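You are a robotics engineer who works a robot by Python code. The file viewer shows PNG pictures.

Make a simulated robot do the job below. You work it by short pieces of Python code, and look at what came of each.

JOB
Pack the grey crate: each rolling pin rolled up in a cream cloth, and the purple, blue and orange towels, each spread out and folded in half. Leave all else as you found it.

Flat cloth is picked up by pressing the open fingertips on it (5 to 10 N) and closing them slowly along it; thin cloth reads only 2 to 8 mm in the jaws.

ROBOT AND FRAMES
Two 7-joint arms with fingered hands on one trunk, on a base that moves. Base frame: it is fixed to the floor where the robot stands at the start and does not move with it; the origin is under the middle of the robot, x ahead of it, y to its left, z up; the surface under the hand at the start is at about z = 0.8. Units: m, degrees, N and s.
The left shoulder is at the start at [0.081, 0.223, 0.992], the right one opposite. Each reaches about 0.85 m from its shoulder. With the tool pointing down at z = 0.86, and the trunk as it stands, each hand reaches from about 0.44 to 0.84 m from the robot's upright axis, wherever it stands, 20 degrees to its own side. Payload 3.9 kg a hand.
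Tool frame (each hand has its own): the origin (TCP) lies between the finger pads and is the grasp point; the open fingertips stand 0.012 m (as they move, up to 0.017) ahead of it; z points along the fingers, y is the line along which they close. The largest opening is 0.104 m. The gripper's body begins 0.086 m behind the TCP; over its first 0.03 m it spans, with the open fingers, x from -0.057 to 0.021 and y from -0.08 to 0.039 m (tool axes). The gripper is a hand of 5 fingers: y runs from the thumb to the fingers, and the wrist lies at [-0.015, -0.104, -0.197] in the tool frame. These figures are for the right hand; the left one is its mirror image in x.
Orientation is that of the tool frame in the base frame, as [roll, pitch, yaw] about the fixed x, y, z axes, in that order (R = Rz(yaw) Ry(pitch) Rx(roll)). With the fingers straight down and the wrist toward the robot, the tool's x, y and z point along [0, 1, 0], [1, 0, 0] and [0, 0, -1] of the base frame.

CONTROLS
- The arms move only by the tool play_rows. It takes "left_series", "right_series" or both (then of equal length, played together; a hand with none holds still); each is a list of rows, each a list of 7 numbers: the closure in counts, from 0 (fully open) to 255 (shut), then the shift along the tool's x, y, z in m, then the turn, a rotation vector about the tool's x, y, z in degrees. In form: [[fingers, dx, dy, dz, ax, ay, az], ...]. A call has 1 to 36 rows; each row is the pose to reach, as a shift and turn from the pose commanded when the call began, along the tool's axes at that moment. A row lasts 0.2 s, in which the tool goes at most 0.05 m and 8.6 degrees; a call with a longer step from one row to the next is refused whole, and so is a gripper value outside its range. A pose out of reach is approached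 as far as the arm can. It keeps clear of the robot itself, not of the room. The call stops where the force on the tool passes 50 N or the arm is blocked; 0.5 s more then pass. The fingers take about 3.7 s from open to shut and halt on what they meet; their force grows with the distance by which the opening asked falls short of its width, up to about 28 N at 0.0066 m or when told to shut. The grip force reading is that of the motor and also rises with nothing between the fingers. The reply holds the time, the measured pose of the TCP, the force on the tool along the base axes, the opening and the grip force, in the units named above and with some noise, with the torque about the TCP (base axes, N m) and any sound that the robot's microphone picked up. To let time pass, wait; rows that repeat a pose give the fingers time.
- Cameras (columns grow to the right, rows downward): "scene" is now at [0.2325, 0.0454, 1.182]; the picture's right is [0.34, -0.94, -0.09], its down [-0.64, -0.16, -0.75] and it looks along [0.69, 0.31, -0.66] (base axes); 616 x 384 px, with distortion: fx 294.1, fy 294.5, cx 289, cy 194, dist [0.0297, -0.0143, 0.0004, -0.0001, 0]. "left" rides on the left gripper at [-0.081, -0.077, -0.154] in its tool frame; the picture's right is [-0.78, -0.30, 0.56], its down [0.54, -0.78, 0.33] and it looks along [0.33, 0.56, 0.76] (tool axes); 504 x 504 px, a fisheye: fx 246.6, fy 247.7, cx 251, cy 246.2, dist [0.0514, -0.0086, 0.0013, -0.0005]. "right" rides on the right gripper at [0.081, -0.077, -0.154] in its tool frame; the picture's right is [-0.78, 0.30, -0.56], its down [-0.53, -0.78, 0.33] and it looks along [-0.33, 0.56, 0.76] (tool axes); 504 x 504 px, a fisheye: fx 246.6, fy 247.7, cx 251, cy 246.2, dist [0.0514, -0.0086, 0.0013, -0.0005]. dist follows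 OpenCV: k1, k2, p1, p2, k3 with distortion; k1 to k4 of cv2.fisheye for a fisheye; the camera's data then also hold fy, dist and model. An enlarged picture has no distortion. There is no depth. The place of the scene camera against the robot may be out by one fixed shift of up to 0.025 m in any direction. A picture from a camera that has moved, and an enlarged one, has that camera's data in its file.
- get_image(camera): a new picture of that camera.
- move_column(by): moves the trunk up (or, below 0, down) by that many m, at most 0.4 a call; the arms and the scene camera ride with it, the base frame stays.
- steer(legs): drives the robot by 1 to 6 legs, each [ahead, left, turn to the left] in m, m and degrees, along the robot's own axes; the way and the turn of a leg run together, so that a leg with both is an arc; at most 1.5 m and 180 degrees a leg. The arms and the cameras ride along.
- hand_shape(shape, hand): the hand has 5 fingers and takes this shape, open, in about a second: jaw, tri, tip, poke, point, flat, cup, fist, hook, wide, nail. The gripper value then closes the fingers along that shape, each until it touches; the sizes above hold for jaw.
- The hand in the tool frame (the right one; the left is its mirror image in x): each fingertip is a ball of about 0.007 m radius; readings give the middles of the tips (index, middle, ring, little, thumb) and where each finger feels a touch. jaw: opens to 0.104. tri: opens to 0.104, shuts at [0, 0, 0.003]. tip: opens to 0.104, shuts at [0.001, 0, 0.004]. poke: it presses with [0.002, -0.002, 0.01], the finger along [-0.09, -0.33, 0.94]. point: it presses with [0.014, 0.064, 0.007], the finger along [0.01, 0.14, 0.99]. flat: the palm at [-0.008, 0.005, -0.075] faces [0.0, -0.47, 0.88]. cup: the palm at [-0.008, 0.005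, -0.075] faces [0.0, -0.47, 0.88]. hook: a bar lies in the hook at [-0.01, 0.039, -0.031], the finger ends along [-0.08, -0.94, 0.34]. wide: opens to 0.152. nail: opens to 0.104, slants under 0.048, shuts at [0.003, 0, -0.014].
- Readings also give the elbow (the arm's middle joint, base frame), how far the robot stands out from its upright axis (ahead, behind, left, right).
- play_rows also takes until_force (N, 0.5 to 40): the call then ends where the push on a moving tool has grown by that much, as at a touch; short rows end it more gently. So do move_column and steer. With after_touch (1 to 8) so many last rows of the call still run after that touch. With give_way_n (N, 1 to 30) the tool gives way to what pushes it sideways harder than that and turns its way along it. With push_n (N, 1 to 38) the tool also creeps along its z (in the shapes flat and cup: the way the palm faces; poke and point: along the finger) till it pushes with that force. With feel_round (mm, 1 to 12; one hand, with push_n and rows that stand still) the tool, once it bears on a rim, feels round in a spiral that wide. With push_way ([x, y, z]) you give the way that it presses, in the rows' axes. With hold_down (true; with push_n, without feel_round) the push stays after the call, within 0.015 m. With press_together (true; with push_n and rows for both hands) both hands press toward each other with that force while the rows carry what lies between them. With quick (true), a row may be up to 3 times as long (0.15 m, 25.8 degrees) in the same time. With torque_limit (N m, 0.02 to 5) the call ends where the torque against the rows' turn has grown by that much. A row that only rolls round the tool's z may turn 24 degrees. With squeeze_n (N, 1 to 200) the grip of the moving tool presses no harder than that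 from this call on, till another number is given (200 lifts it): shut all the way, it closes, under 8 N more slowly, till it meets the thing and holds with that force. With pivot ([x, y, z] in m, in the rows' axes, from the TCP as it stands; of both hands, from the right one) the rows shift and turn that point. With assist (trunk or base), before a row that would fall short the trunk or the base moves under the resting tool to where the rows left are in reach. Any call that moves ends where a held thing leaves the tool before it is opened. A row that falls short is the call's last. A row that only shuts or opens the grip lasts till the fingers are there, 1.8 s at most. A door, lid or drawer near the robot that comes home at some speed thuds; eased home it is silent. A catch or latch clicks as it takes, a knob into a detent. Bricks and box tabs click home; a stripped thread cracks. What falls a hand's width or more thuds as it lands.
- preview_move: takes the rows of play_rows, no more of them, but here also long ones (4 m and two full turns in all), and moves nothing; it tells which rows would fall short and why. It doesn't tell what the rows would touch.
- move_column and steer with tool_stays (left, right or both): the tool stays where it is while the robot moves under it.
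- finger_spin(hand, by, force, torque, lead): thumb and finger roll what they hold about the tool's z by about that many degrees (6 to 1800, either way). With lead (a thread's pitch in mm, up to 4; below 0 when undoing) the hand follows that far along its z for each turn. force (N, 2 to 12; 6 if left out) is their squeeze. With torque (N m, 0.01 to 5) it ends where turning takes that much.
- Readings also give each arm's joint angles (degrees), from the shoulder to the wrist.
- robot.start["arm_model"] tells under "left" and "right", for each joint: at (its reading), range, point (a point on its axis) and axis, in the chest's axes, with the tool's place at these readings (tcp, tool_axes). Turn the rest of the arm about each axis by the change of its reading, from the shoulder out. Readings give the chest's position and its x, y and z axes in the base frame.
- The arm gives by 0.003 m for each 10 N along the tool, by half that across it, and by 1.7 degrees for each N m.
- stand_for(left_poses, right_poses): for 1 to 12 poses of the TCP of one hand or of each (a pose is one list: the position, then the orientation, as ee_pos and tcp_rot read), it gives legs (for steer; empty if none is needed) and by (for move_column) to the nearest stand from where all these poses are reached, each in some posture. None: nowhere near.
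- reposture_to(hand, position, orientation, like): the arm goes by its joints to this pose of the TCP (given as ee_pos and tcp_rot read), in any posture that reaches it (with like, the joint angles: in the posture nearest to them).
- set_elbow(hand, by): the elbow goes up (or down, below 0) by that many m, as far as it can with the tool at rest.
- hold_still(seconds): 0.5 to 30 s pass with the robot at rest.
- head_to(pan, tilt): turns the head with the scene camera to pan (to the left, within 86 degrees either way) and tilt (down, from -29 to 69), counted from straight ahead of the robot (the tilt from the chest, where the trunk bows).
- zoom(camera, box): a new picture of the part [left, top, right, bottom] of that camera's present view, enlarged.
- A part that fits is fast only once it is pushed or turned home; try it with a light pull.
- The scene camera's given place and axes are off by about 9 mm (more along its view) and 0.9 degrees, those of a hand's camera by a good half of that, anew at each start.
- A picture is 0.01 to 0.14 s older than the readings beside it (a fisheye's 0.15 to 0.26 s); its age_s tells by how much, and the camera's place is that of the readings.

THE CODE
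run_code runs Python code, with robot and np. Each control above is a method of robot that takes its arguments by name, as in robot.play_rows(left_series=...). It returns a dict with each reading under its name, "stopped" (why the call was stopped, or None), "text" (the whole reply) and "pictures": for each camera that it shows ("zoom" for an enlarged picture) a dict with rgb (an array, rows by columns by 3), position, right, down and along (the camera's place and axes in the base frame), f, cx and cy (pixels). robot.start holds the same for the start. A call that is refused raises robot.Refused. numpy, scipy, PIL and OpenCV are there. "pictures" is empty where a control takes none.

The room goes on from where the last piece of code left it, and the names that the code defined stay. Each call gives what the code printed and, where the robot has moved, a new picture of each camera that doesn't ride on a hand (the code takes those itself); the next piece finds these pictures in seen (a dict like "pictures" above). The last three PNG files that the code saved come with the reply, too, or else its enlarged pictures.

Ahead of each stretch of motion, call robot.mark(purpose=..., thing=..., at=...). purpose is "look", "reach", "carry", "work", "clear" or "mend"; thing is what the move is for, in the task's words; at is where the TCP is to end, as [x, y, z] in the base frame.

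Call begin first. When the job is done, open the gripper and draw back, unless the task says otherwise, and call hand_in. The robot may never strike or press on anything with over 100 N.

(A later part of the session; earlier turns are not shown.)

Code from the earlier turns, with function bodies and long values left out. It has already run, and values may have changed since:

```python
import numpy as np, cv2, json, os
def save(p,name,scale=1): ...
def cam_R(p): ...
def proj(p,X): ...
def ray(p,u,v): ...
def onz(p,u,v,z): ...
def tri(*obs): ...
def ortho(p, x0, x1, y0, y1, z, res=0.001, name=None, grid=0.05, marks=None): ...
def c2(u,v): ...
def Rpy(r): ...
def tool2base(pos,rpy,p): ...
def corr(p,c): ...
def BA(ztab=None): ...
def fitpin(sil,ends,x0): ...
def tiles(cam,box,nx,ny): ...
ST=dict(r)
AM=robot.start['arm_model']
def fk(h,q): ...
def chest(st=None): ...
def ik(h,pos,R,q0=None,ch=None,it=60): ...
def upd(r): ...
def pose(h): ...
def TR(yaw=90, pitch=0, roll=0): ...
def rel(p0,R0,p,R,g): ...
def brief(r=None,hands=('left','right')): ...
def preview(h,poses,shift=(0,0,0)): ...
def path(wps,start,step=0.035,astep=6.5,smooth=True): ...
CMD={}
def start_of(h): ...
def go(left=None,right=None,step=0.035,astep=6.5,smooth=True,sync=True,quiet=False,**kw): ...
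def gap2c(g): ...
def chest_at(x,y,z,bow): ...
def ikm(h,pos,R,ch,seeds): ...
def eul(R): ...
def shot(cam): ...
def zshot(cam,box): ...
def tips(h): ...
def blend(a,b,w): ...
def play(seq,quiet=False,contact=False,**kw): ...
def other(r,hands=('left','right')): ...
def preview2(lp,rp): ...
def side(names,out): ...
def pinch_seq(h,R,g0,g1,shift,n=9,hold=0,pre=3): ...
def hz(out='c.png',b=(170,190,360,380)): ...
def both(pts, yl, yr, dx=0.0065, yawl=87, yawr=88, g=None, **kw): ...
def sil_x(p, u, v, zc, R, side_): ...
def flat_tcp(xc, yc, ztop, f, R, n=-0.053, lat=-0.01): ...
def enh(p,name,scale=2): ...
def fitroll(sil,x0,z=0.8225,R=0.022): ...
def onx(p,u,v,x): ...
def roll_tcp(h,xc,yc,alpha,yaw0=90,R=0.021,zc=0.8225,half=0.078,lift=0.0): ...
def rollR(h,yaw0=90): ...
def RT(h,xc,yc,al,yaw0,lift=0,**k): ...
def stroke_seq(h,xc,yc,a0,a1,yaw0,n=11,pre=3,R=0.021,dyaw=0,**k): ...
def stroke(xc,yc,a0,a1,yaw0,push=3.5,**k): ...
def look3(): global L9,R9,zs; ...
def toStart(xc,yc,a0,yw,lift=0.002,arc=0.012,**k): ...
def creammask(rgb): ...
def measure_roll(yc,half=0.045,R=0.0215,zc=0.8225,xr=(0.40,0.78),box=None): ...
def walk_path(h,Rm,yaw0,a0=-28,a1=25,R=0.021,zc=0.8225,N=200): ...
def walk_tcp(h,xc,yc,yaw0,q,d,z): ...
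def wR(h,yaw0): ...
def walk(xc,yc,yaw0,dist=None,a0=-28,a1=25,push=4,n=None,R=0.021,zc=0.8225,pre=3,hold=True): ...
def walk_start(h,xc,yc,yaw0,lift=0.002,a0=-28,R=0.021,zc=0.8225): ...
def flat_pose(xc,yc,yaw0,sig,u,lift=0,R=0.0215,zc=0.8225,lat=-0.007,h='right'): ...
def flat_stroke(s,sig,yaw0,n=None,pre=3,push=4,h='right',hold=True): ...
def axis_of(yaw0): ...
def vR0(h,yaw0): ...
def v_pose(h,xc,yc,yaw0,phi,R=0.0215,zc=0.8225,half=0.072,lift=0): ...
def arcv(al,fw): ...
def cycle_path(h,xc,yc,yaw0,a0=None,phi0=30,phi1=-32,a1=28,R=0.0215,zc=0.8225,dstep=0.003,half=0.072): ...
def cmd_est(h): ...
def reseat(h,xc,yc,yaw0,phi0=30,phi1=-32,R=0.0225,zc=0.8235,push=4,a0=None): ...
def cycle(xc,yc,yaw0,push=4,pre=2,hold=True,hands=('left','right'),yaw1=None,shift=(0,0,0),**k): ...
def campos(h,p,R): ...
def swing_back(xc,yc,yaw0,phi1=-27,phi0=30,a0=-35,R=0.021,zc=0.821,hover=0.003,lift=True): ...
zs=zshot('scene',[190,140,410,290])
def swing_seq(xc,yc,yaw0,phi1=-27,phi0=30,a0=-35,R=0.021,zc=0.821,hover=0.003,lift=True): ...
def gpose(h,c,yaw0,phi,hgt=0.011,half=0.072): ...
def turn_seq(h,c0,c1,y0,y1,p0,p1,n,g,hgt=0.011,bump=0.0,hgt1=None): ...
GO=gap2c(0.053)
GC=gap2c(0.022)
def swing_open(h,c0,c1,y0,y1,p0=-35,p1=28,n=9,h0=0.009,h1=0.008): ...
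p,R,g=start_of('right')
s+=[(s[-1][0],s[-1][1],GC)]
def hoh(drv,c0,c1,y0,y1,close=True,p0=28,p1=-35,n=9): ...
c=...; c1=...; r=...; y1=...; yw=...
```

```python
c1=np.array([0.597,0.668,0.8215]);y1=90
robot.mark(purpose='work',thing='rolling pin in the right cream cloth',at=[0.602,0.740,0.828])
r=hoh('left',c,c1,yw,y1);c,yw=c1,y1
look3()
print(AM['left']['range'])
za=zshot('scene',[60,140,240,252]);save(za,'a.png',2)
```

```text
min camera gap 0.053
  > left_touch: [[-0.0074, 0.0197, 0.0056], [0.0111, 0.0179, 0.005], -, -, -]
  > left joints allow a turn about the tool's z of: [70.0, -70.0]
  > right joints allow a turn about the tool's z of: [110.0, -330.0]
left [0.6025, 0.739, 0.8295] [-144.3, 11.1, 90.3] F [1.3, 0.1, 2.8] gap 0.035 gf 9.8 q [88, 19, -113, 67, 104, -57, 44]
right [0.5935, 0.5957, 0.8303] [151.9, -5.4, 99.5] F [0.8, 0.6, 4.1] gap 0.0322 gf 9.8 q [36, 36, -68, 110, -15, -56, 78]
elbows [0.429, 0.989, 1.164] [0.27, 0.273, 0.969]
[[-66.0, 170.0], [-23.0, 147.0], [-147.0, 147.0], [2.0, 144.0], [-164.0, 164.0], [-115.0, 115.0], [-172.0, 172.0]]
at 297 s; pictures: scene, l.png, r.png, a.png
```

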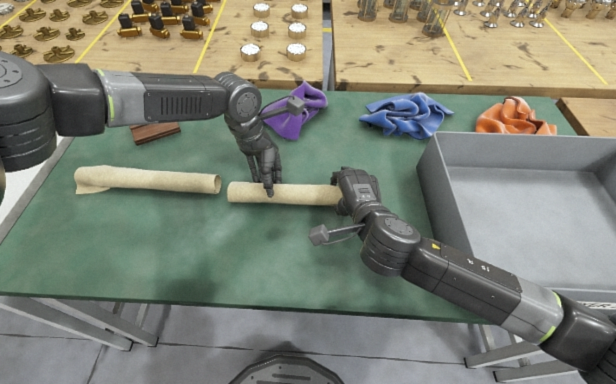

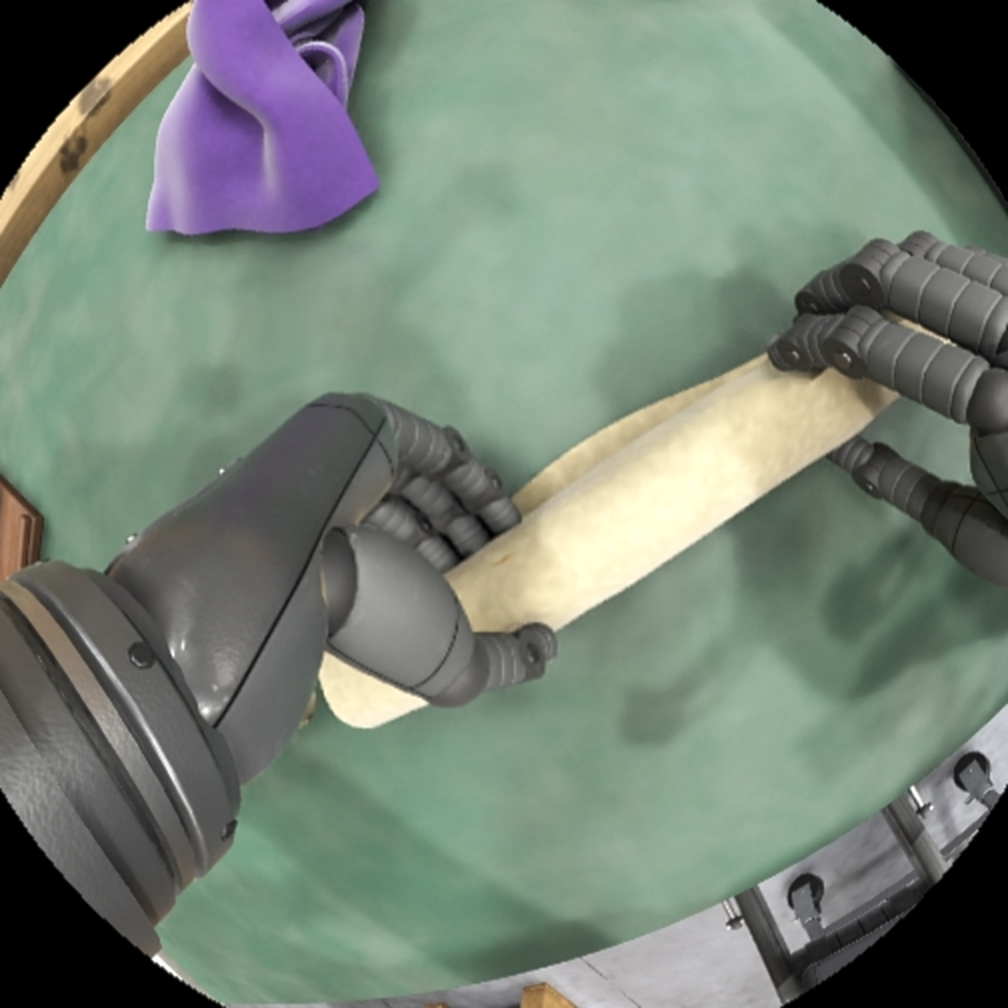

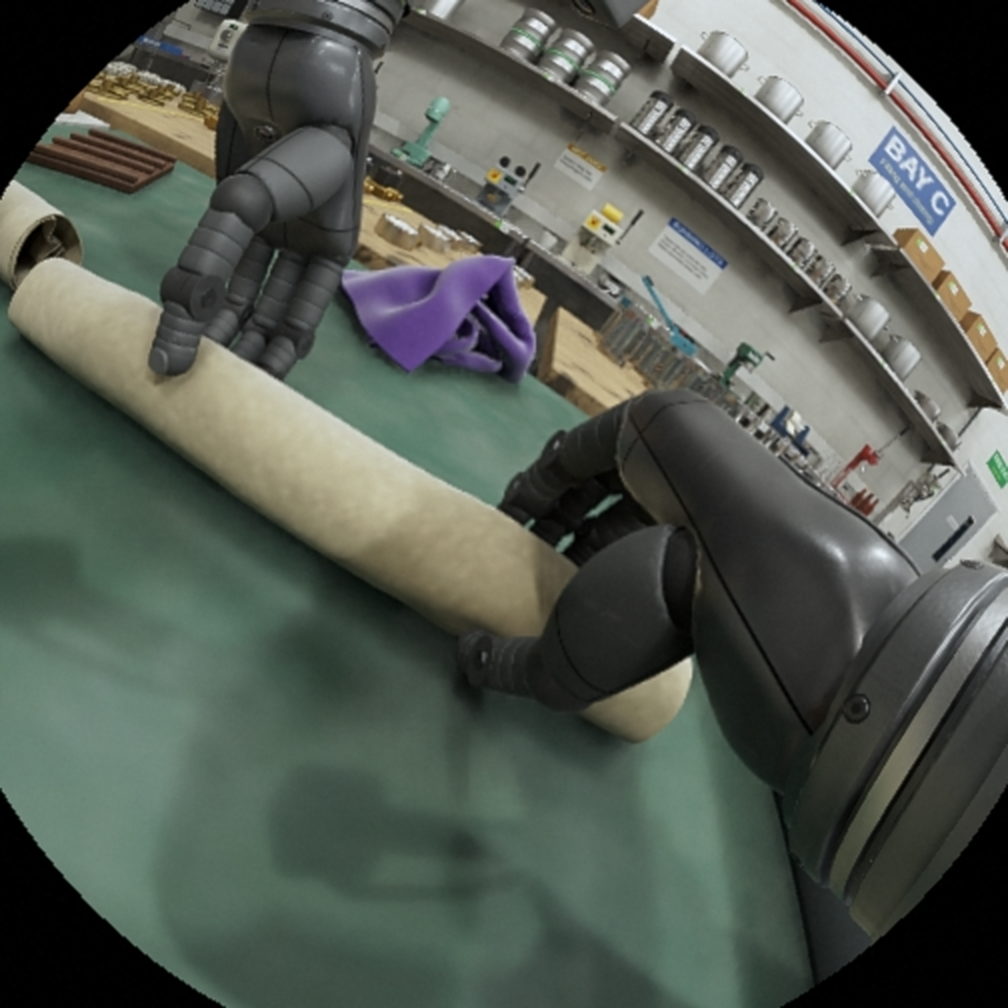

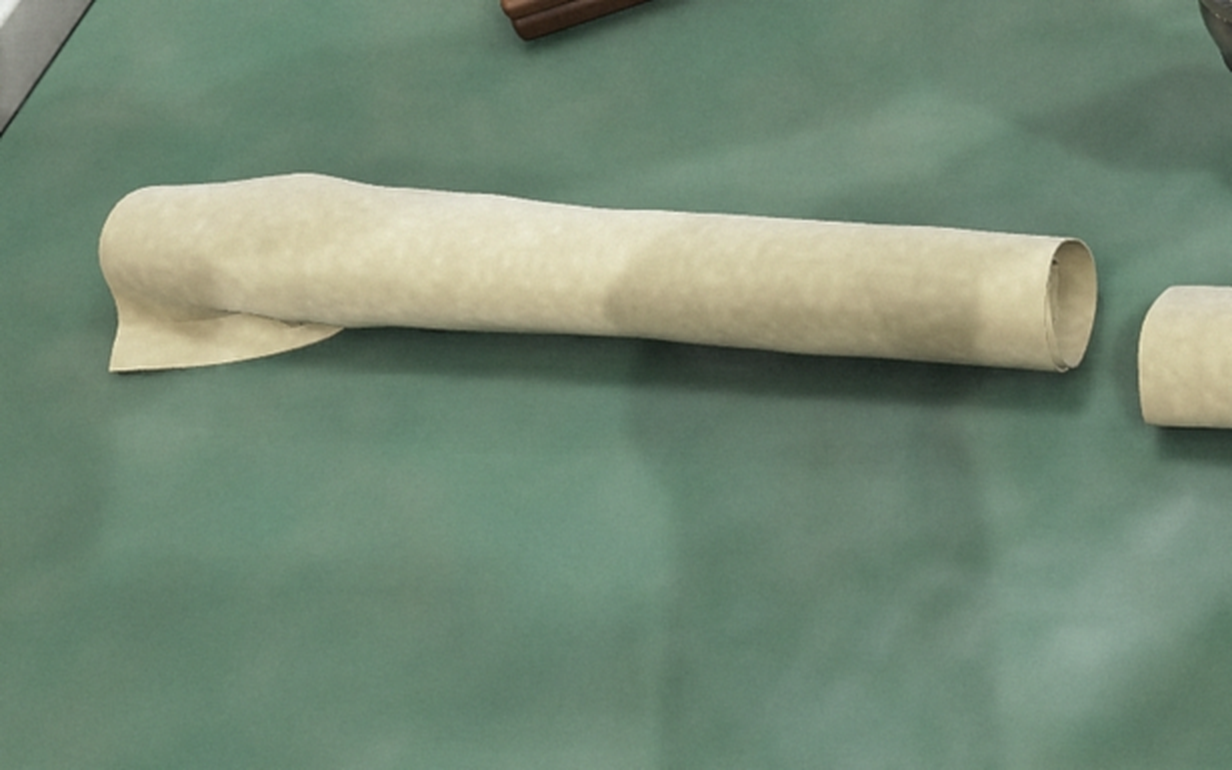

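```python
fitroll([(za,[(500,196),(650,210),(800,218),(950,229),(450,329),(650,339),(800,352),(950,363)])],[0.615,1.04,90],z=0.8225,R=0.0235)
print('ends',onz(za,*c2(115,255),0.8225).round(4),onz(za,*c2(1073,303),0.8225).round(4))
RA=TR(89,8)
pl,Rl,_=start_of('left');pr,Rr,_=start_of('right')
c1=np.array([0.598,0.668,0.8215])
sr=[(pr,Rr,GC)]*2+turn_seq('right',c,c1,yw,yw,28,-35,10,GC,hgt=0.008,bump=0.001)
hov=np.array([0.609,1.040,0.875])
sl=[(pl+[0,0,0.0015],Rl,gap2c(0.042)),(pl+[0,0,0.004],Rl,gap2c(0.051))]
sl+=path([(pl+[0.010,0.012,0.042],blend(Rl,RA,0.2),gap2c(0.058),2),(np.array([0.612,0.89,0.895]),blend(Rl,RA,0.65),gap2c(0.062),4),(hov,RA,gap2c(0.064),5)],sl[-1])
print(preview2([x[:2] for x in sl],[x[:2] for x in sr+[sr[-1]]]))
print('min camera gap',min(round(float(np.linalg.norm(campos('left',*a[:2])-campos('right',*b[:2]))),3) for a,b in zip(sl,sr)))
```

```text
x 0.6149 at y 1.04 yaw 88.8 [-0.0005 -0.0018 -0.001  -0.0013 -0.0004 -0.0019 -0.0011 -0.0011]
ends [0.6107 1.196  0.8225] [0.6119 0.8664 0.8225]
every row is in reach
left fingertips at the last pose, as now bent (base frame): [[0.636, 1.033, 0.875], [0.635, 1.051, 0.875], [0.632, 1.066, 0.878], [0.63, 1.082, 0.89], [0.583, 1.039, 0.868]]
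right fingertips at the last pose, as now bent (base frame): [[0.619, 0.605, 0.811], [0.619, 0.587, 0.809], [0.619, 0.571, 0.81], [0.623, 0.553, 0.819], [0.577, 0.593, 0.842]]
min camera gap 0.152
at 297 s; pictures: scene
```

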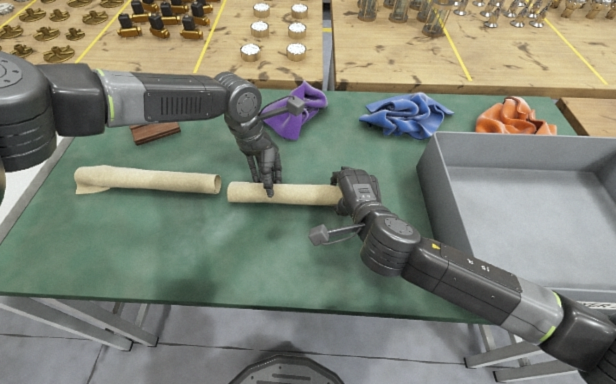

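```python
hov=np.array([0.608,1.032,0.875])
sl=[(pl+[0,0,0.0015],Rl,gap2c(0.042)),(pl+[0,0,0.004],Rl,gap2c(0.051))]
sl+=path([(pl+[0.010,0.012,0.042],blend(Rl,RA,0.2),gap2c(0.058),2),(np.array([0.612,0.88,0.895]),blend(Rl,RA,0.65),gap2c(0.062),4),(hov,RA,gap2c(0.064),5)],sl[-1])
robot.mark(purpose='work',thing='rolling pin in the right cream cloth',at=[0.602,0.596,0.828])
r=play({'left':sl,'right':sr},contact=True,squeeze_n=10);c=c1
look3();print(measure_roll(0.70,0.05,R=0.023))
for (u,v) in [(200,410),(1060,470)]: print('ends',np.round(onz(zs,*c2(u,v),0.8225),4))
```

```text
> left joints allow a turn about the tool's z of: [20.0, -140.0]
  > right joints allow a turn about the tool's z of: [70.0, -70.0]
left [0.6086, 1.0321, 0.8752] [172.1, 0.0, 88.9] F [0.3, 0.2, -0.2] gap 0.0633 gf 0.2 q [93, 69, -118, 105, 36, -35, 69]
right [0.6026, 0.5957, 0.8281] [-144.4, -10.9, 89.4] F [-0.8, 0.4, 2.1] gap 0.0314 gf 10.1 q [62, 20, -65, 66, 67, -83, 40]
roll x 0.6011 yaw 86.9  (n 13, res 0.0007)
(np.float64(0.6010892078054566), np.float64(86.87399370735304))
ends [0.5933 0.8462 0.8225]
ends [0.5873 0.5023 0.8225]
at 302 s; pictures: scene, s.png, l.png, r.png
```

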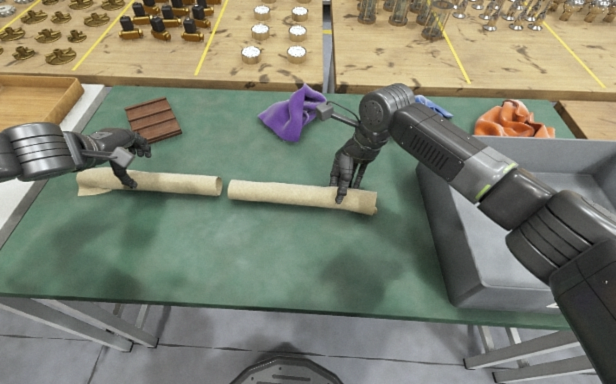

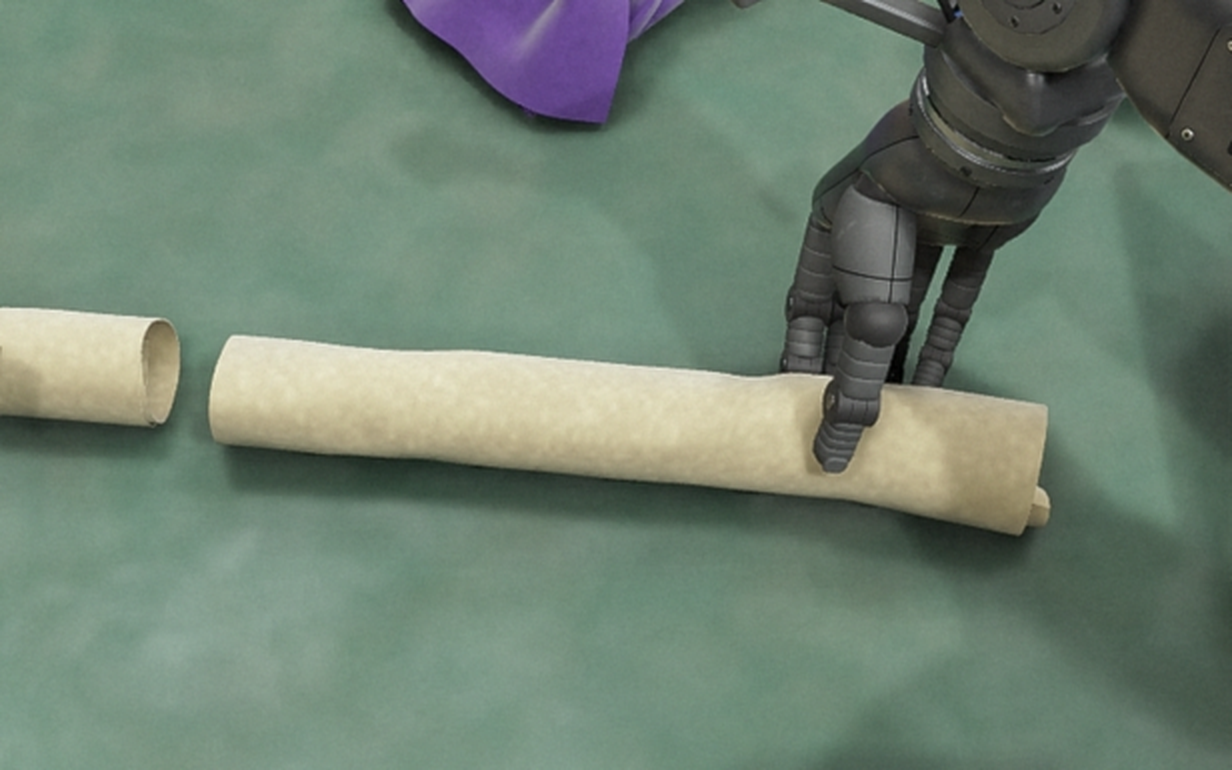

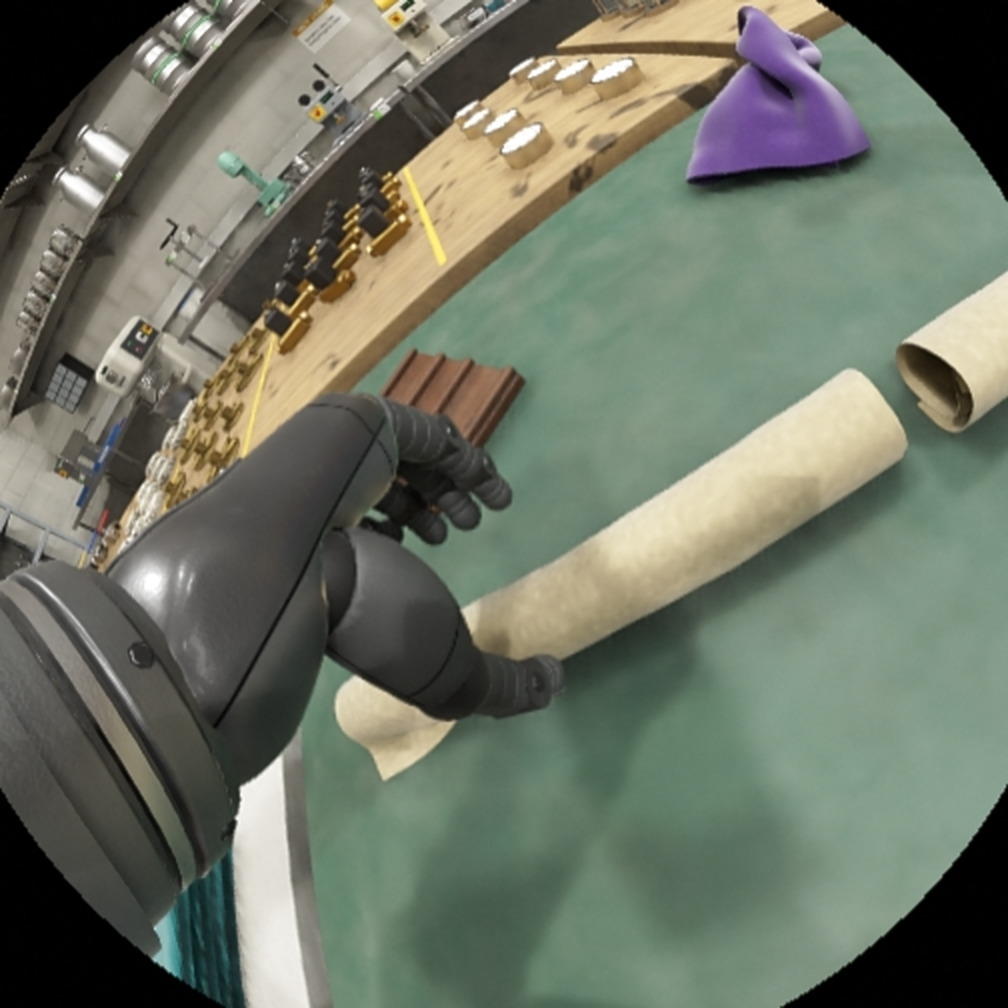

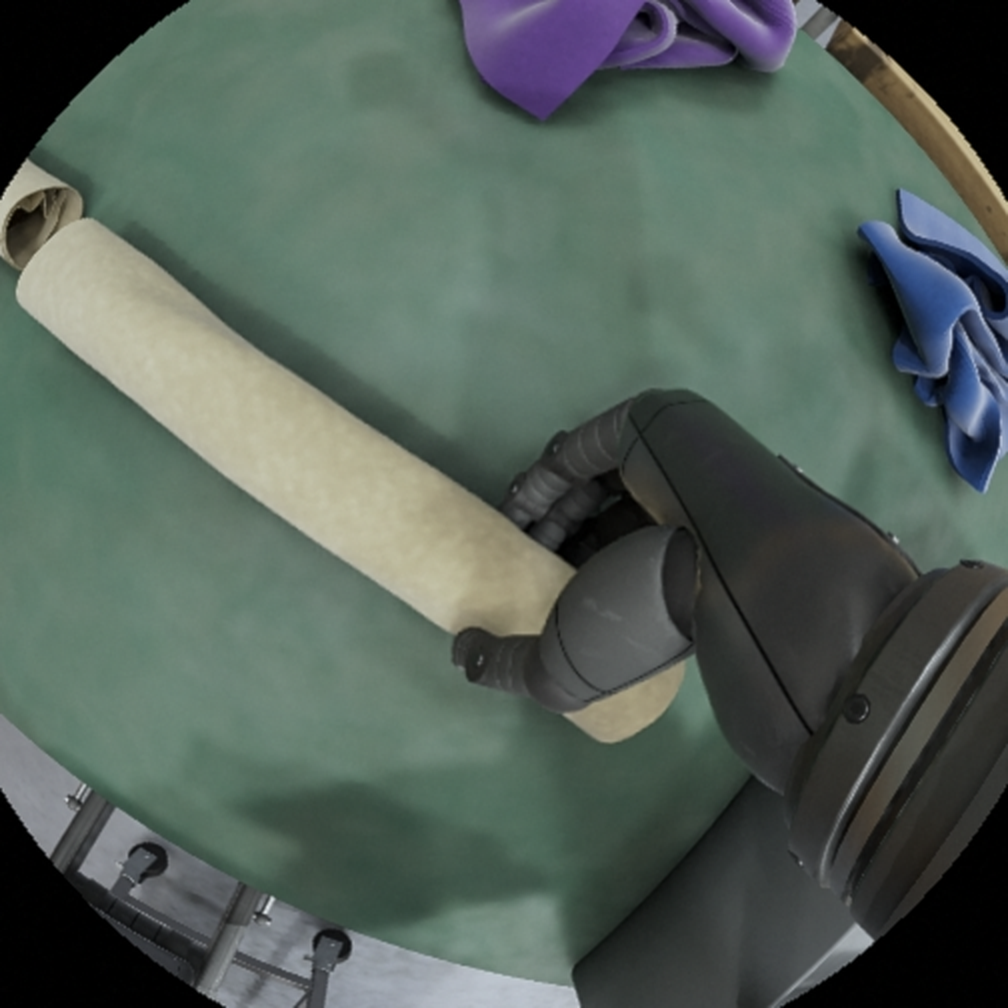

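```python
robot.mark(purpose='reach',thing='both rolled-up rolling pins',at=[0.599,0.679,0.8185])
RB=TR(88,3);RA=TR(89,3)
pr,Rr,_=start_of('right');CMD.pop('left',None)
sr=[(pr+[0,0,0.0015],Rr,gap2c(0.042)),(pr+[0,0,0.004],Rr,gap2c(0.052))]
sr+=path([(pr+[0.008,0.012,0.024],blend(Rr,RB,0.35),gap2c(0.060),3),(np.array([0.5985,0.670,0.852]),blend(Rr,RB,0.9),gap2c(0.062),4),(np.array([0.5985,0.679,0.838]),RB,gap2c(0.062),2)],sr[-1])
sl=path([(np.array([0.6135,1.031,0.838]),RA,gap2c(0.062),5)],start_of('left'))
r=play({'left':sl,'right':sr})
look3();print(measure_roll(0.76,0.04,R=0.023))
for h in ('left','right'): print(tips(h).round(4)[[0,1,2,4]])
```

```text
> left joints allow a turn about the tool's z of: [10.0, -160.0]
  > right joints allow a turn about the tool's z of: [120.0, -160.0]
left [0.6134, 1.0306, 0.8382] [176.7, -0.1, 88.8] F [0.3, 0.1, 0.0] gap 0.0619 gf 0.0 q [90, 64, -119, 98, 41, -33, 67]
right [0.5986, 0.679, 0.8383] [176.9, 0.0, 88.3] F [-0.2, -0.2, 0.1] gap 0.0613 gf 0.1 q [59, 16, -80, 94, 20, -83, 77]
roll x 0.5989 yaw 89.9  (n 13, res 0.0012)
(np.float64(0.5989448390728913), np.float64(89.9300498585892))
[[0.6522 1.0233 0.8367]
 [0.6517 1.041  0.8366]
 [0.6525 1.0581 0.8406]
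 [0.5738 1.0314 0.8328]]
[[0.6355 0.684  0.8364]
 [0.6358 0.6675 0.8357]
 [0.6357 0.6501 0.8402]
 [0.5608 0.6803 0.8329]]
at 305 s; pictures: scene, s.png, l.png, r.png
```

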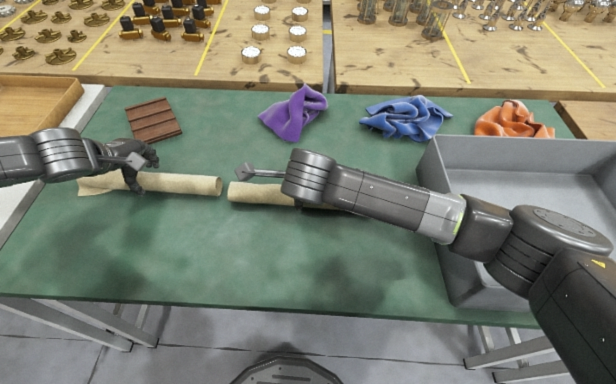

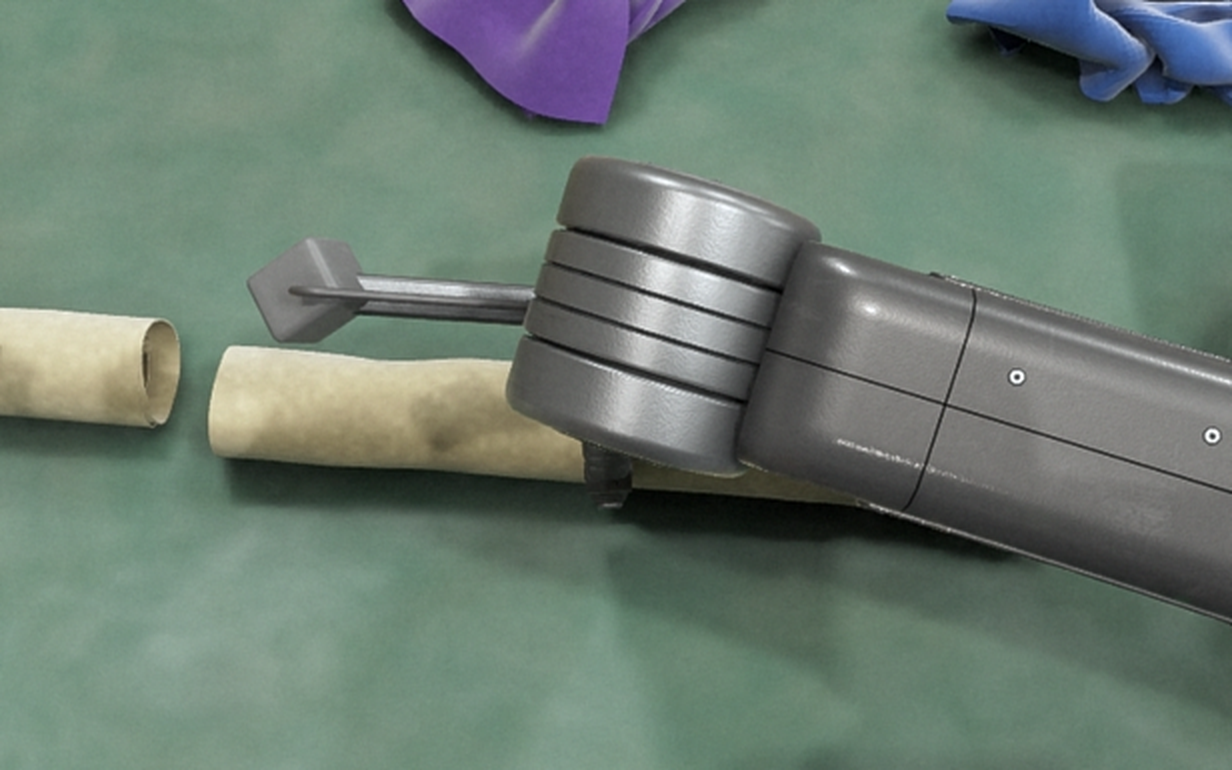

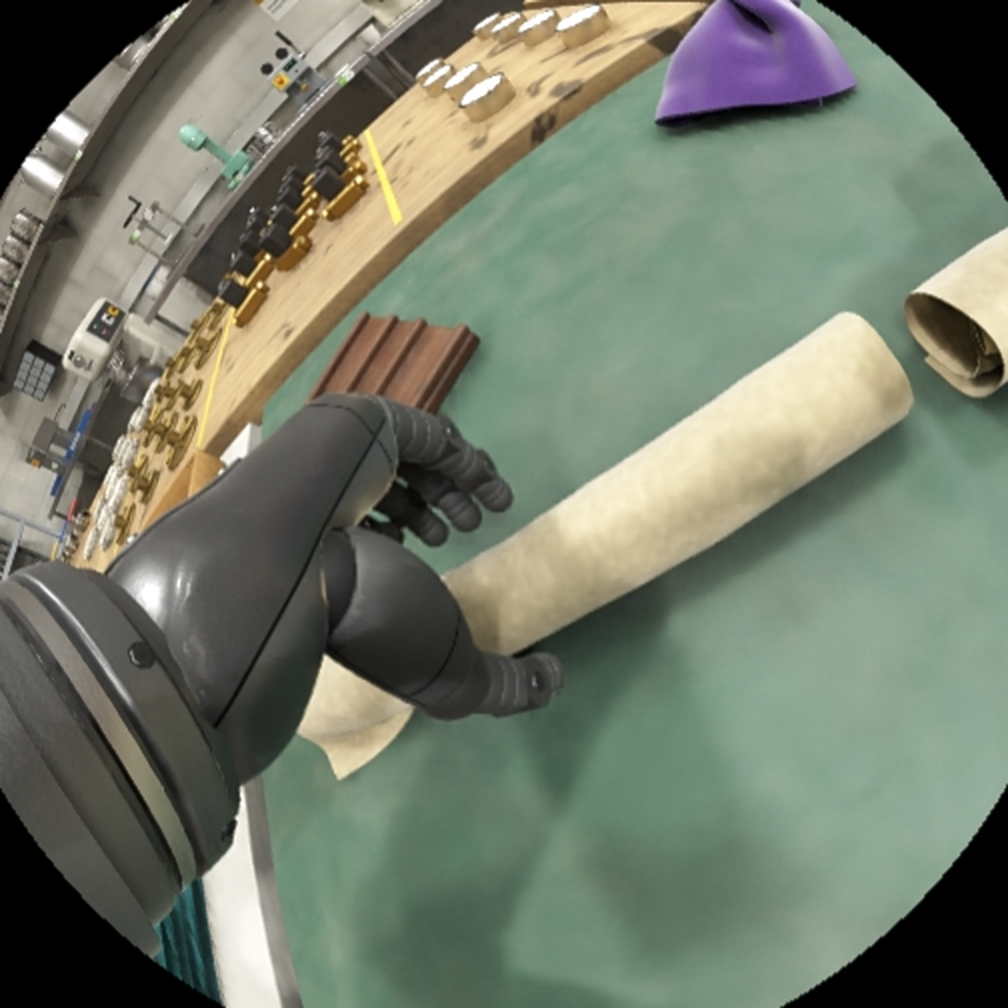

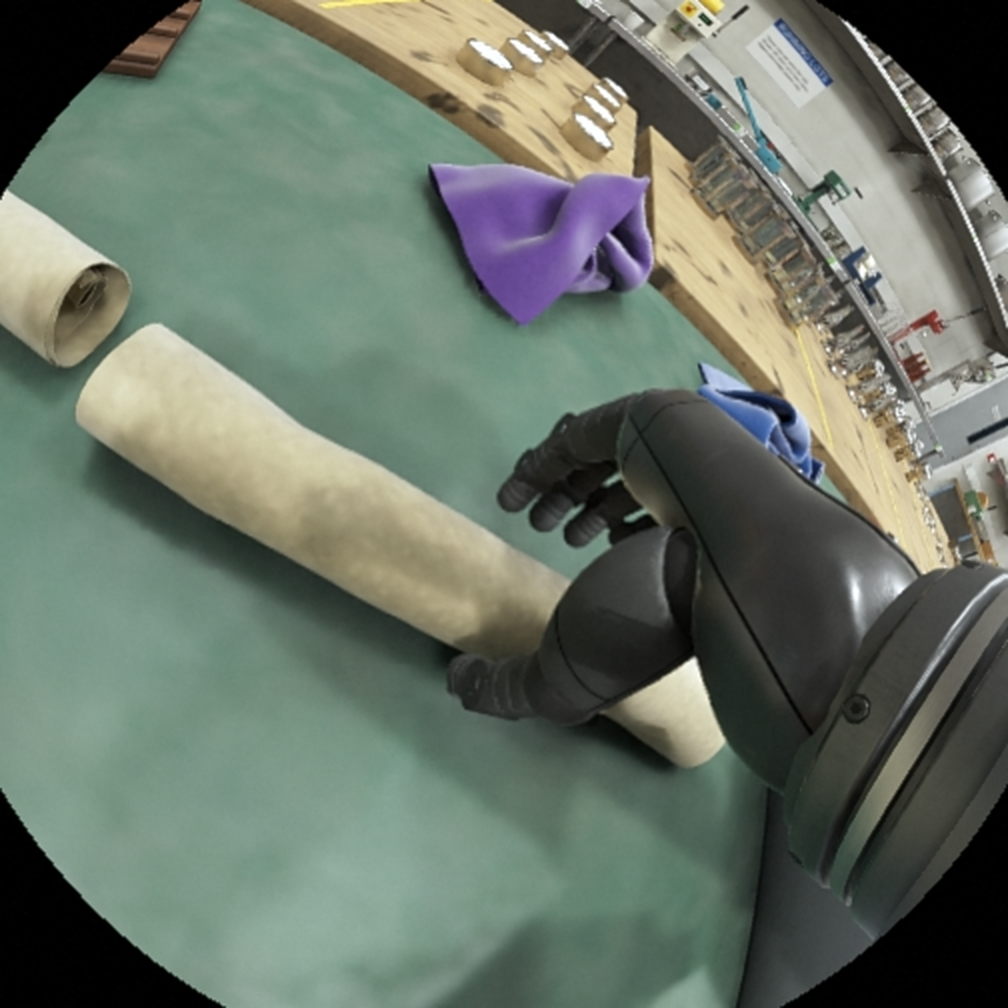

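```python
RB=TR(89,2.5);RA=TR(89,2.5)
GH=gap2c(0.015)
r=go(left=[(np.array([0.6145,1.031,0.8168]),RA,gap2c(0.060),3),(None,None,GH,1),(None,None,GH,1)],right=[(np.array([0.5975,0.678,0.8168]),RB,gap2c(0.060),3),(None,None,GH,1),(None,None,GH,1)],sync=False,smooth=False,squeeze_n=20,contact=True)
for h in ('left','right'): print(tips(h).round(4)[[0,1,2,4]])
robot.mark(purpose='carry',thing='both rolled-up rolling pins',at=[0.61,0.678,0.985])
if not r['stopped'] and min(ST['left_finger_gap'],ST['right_finger_gap'])>0.028:
    r=go(left=[(np.array([0.6145,1.033,0.826]),RA,GH,2),(np.array([0.6145,1.035,0.86]),RA,GH,2)],right=[(np.array([0.5975,0.676,0.826]),RB,GH,2),(np.array([0.5975,0.674,0.86]),RB,GH,2)],sync=False)
look3()
```

```text
> left_mean force: [0.48, 0.27, 0.25]
  > left_touch: [-, -, -, -, [-0.0018, -0.0227, 0.0023]]
  > right_mean force: [0.04, -0.22, 0.12]
  > right_touch: [[0.0076, 0.0151, 0.0012], [-0.0098, 0.012, 0.0015], -, -, [0.0025, -0.0228, -0.0044]]
  > left joints allow a turn about the tool's z of: [20.0, -180.0]
  > right joints allow a turn about the tool's z of: [110.0, -150.0]
left [0.6147, 1.0307, 0.8171] [177.5, 0.2, 89.0] F [0.5, 0.2, 0.2] gap 0.0283 gf 9.0 q [87, 62, -119, 96, 40, -32, 68]
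right [0.5971, 0.6776, 0.8156] [177.7, 0.2, 88.8] F [0.1, -0.2, 0.1] gap 0.0246 gf 19.7 q [57, 16, -80, 92, 19, -80, 77]
[[0.6381 1.0239 0.8128]
 [0.6364 1.0413 0.8144]
 [0.6352 1.0582 0.8166]
 [0.5861 1.0281 0.8118]]
[[0.6166 0.6835 0.8113]
 [0.6144 0.6654 0.8122]
 [0.6117 0.6496 0.8155]
 [0.5686 0.6827 0.8115]]
at 309 s; pictures: scene, s.png, l.png, r.png
```

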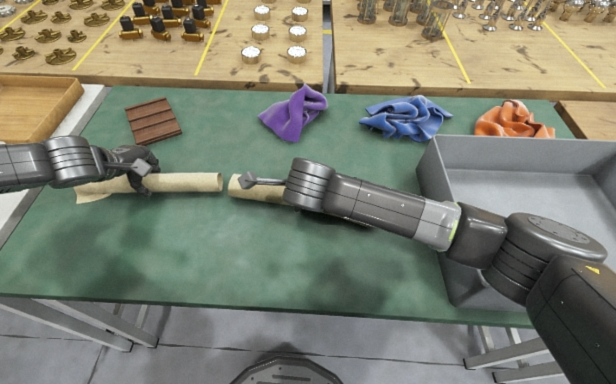

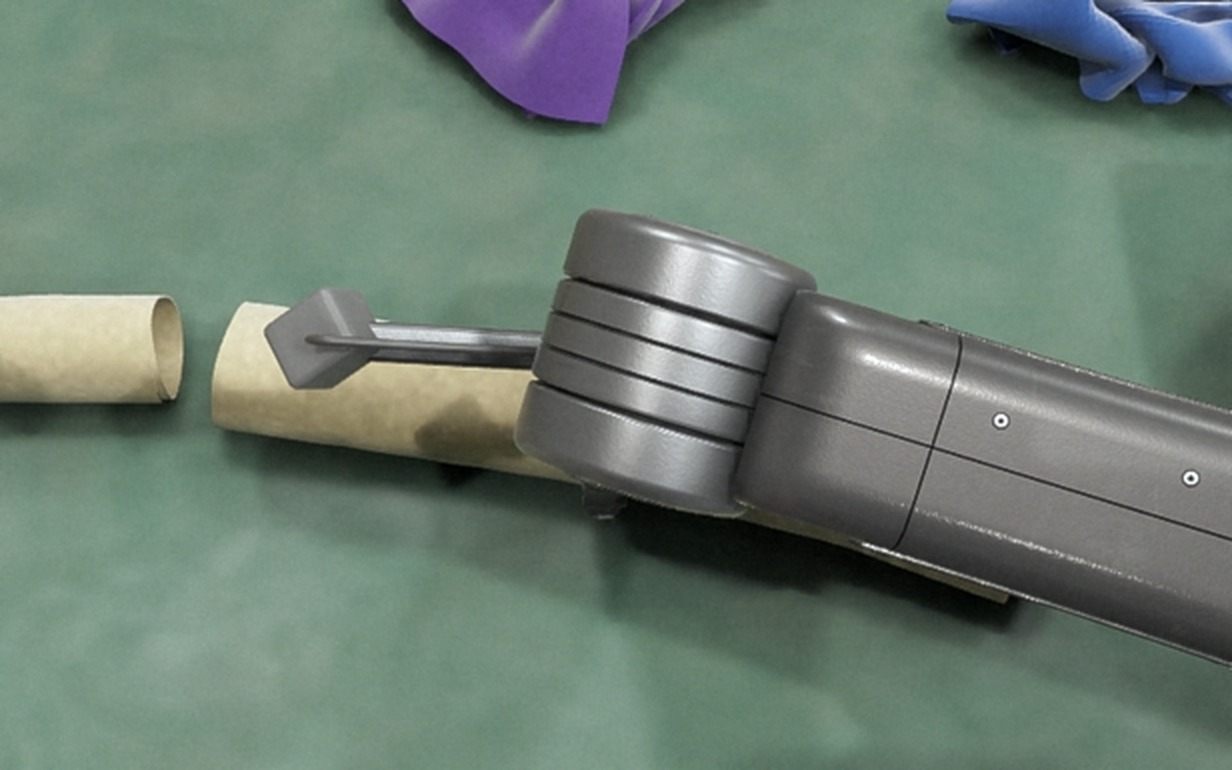

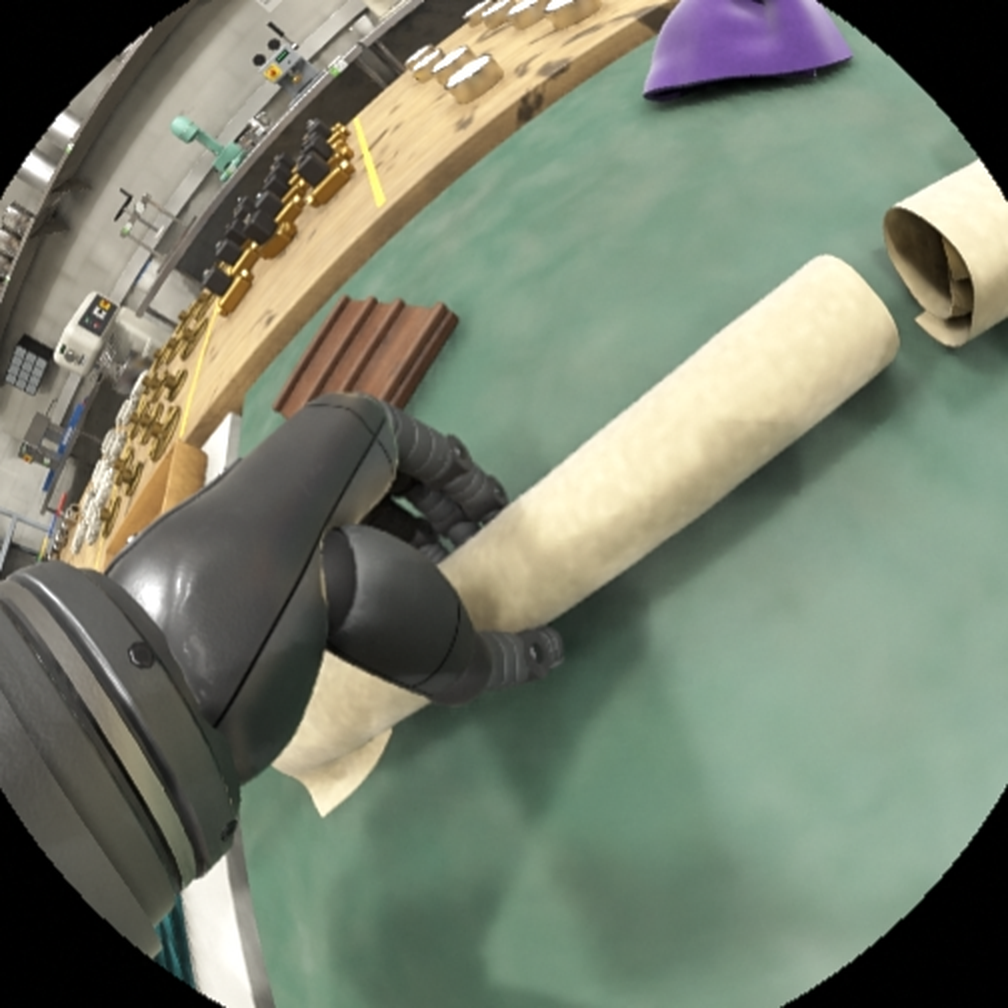

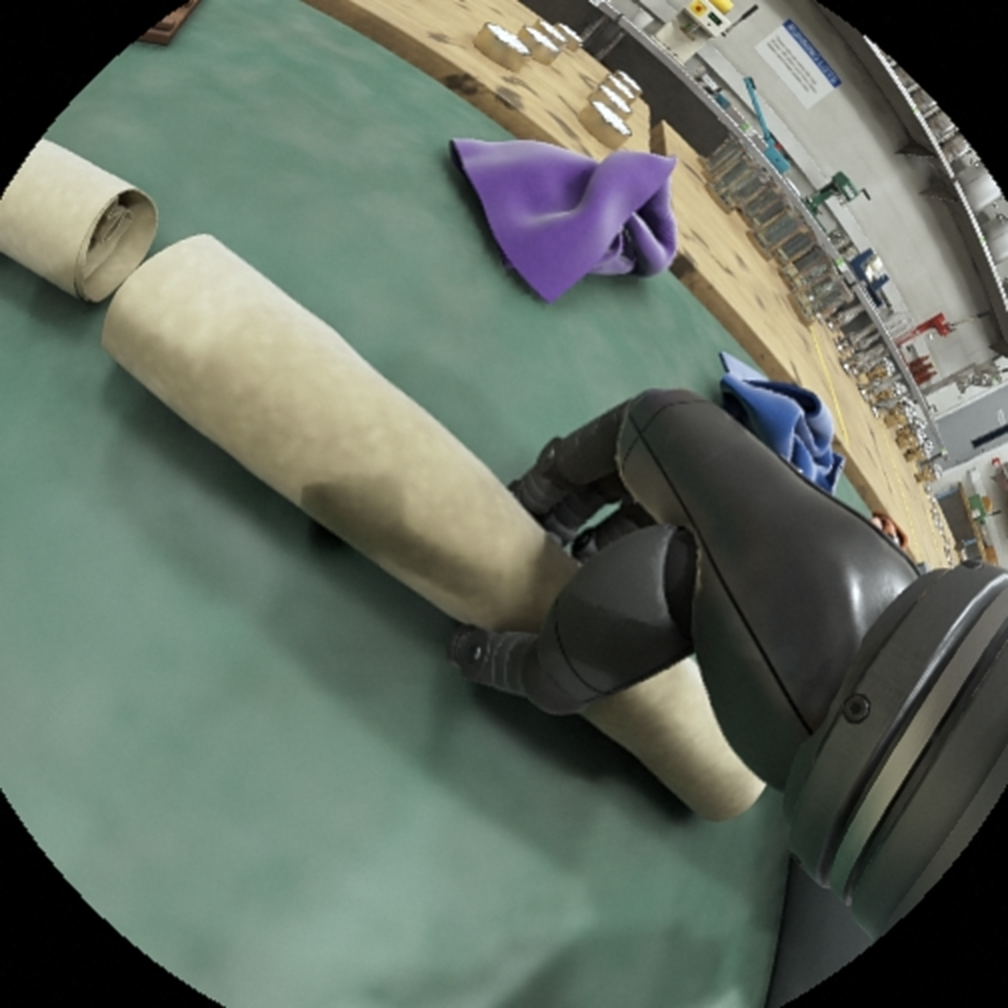

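```python
GH=gap2c(0.006)
RB2=TR(95,2.5);RA2=TR(87,2.5)
robot.mark(purpose='carry',thing='both rolled-up rolling pins',at=[0.61,0.674,0.985])
r=go(left=[(None,None,GH,1),(np.array([0.6145,1.033,0.826]),RA,GH,2),(np.array([0.6145,1.037,0.865]),RA2,GH,3)],right=[(None,None,GH,1),(np.array([0.5975,0.676,0.826]),RB,GH,2),(np.array([0.5975,0.672,0.865]),RB2,GH,3)],sync=False,squeeze_n=20)
look3()
```

```text
> left_touch: [-, -, -, -, [-0.0028, -0.0219, 0.0018]]
  > right_touch: [[0.0073, 0.0153, 0.0002], [-0.0101, 0.0107, 0.0012], -, -, [0.0031, -0.0234, -0.003]]
  > left joints allow a turn about the tool's z of: [10.0, -160.0]
  > right joints allow a turn about the tool's z of: [140.0, -160.0]
left [0.6146, 1.037, 0.865] [177.7, 0.2, 87.3] F [0.4, 0.2, -2.5] gap 0.0277 gf 20.4 q [97, 65, -123, 99, 51, -33, 58]
right [0.597, 0.6716, 0.8652] [177.8, 0.1, 94.7] F [-0.1, -0.3, -2.1] gap 0.0244 gf 19.9 q [62, 20, -78, 98, 26, -81, 71]
at 311 s; pictures: scene, s.png, l.png, r.png
```

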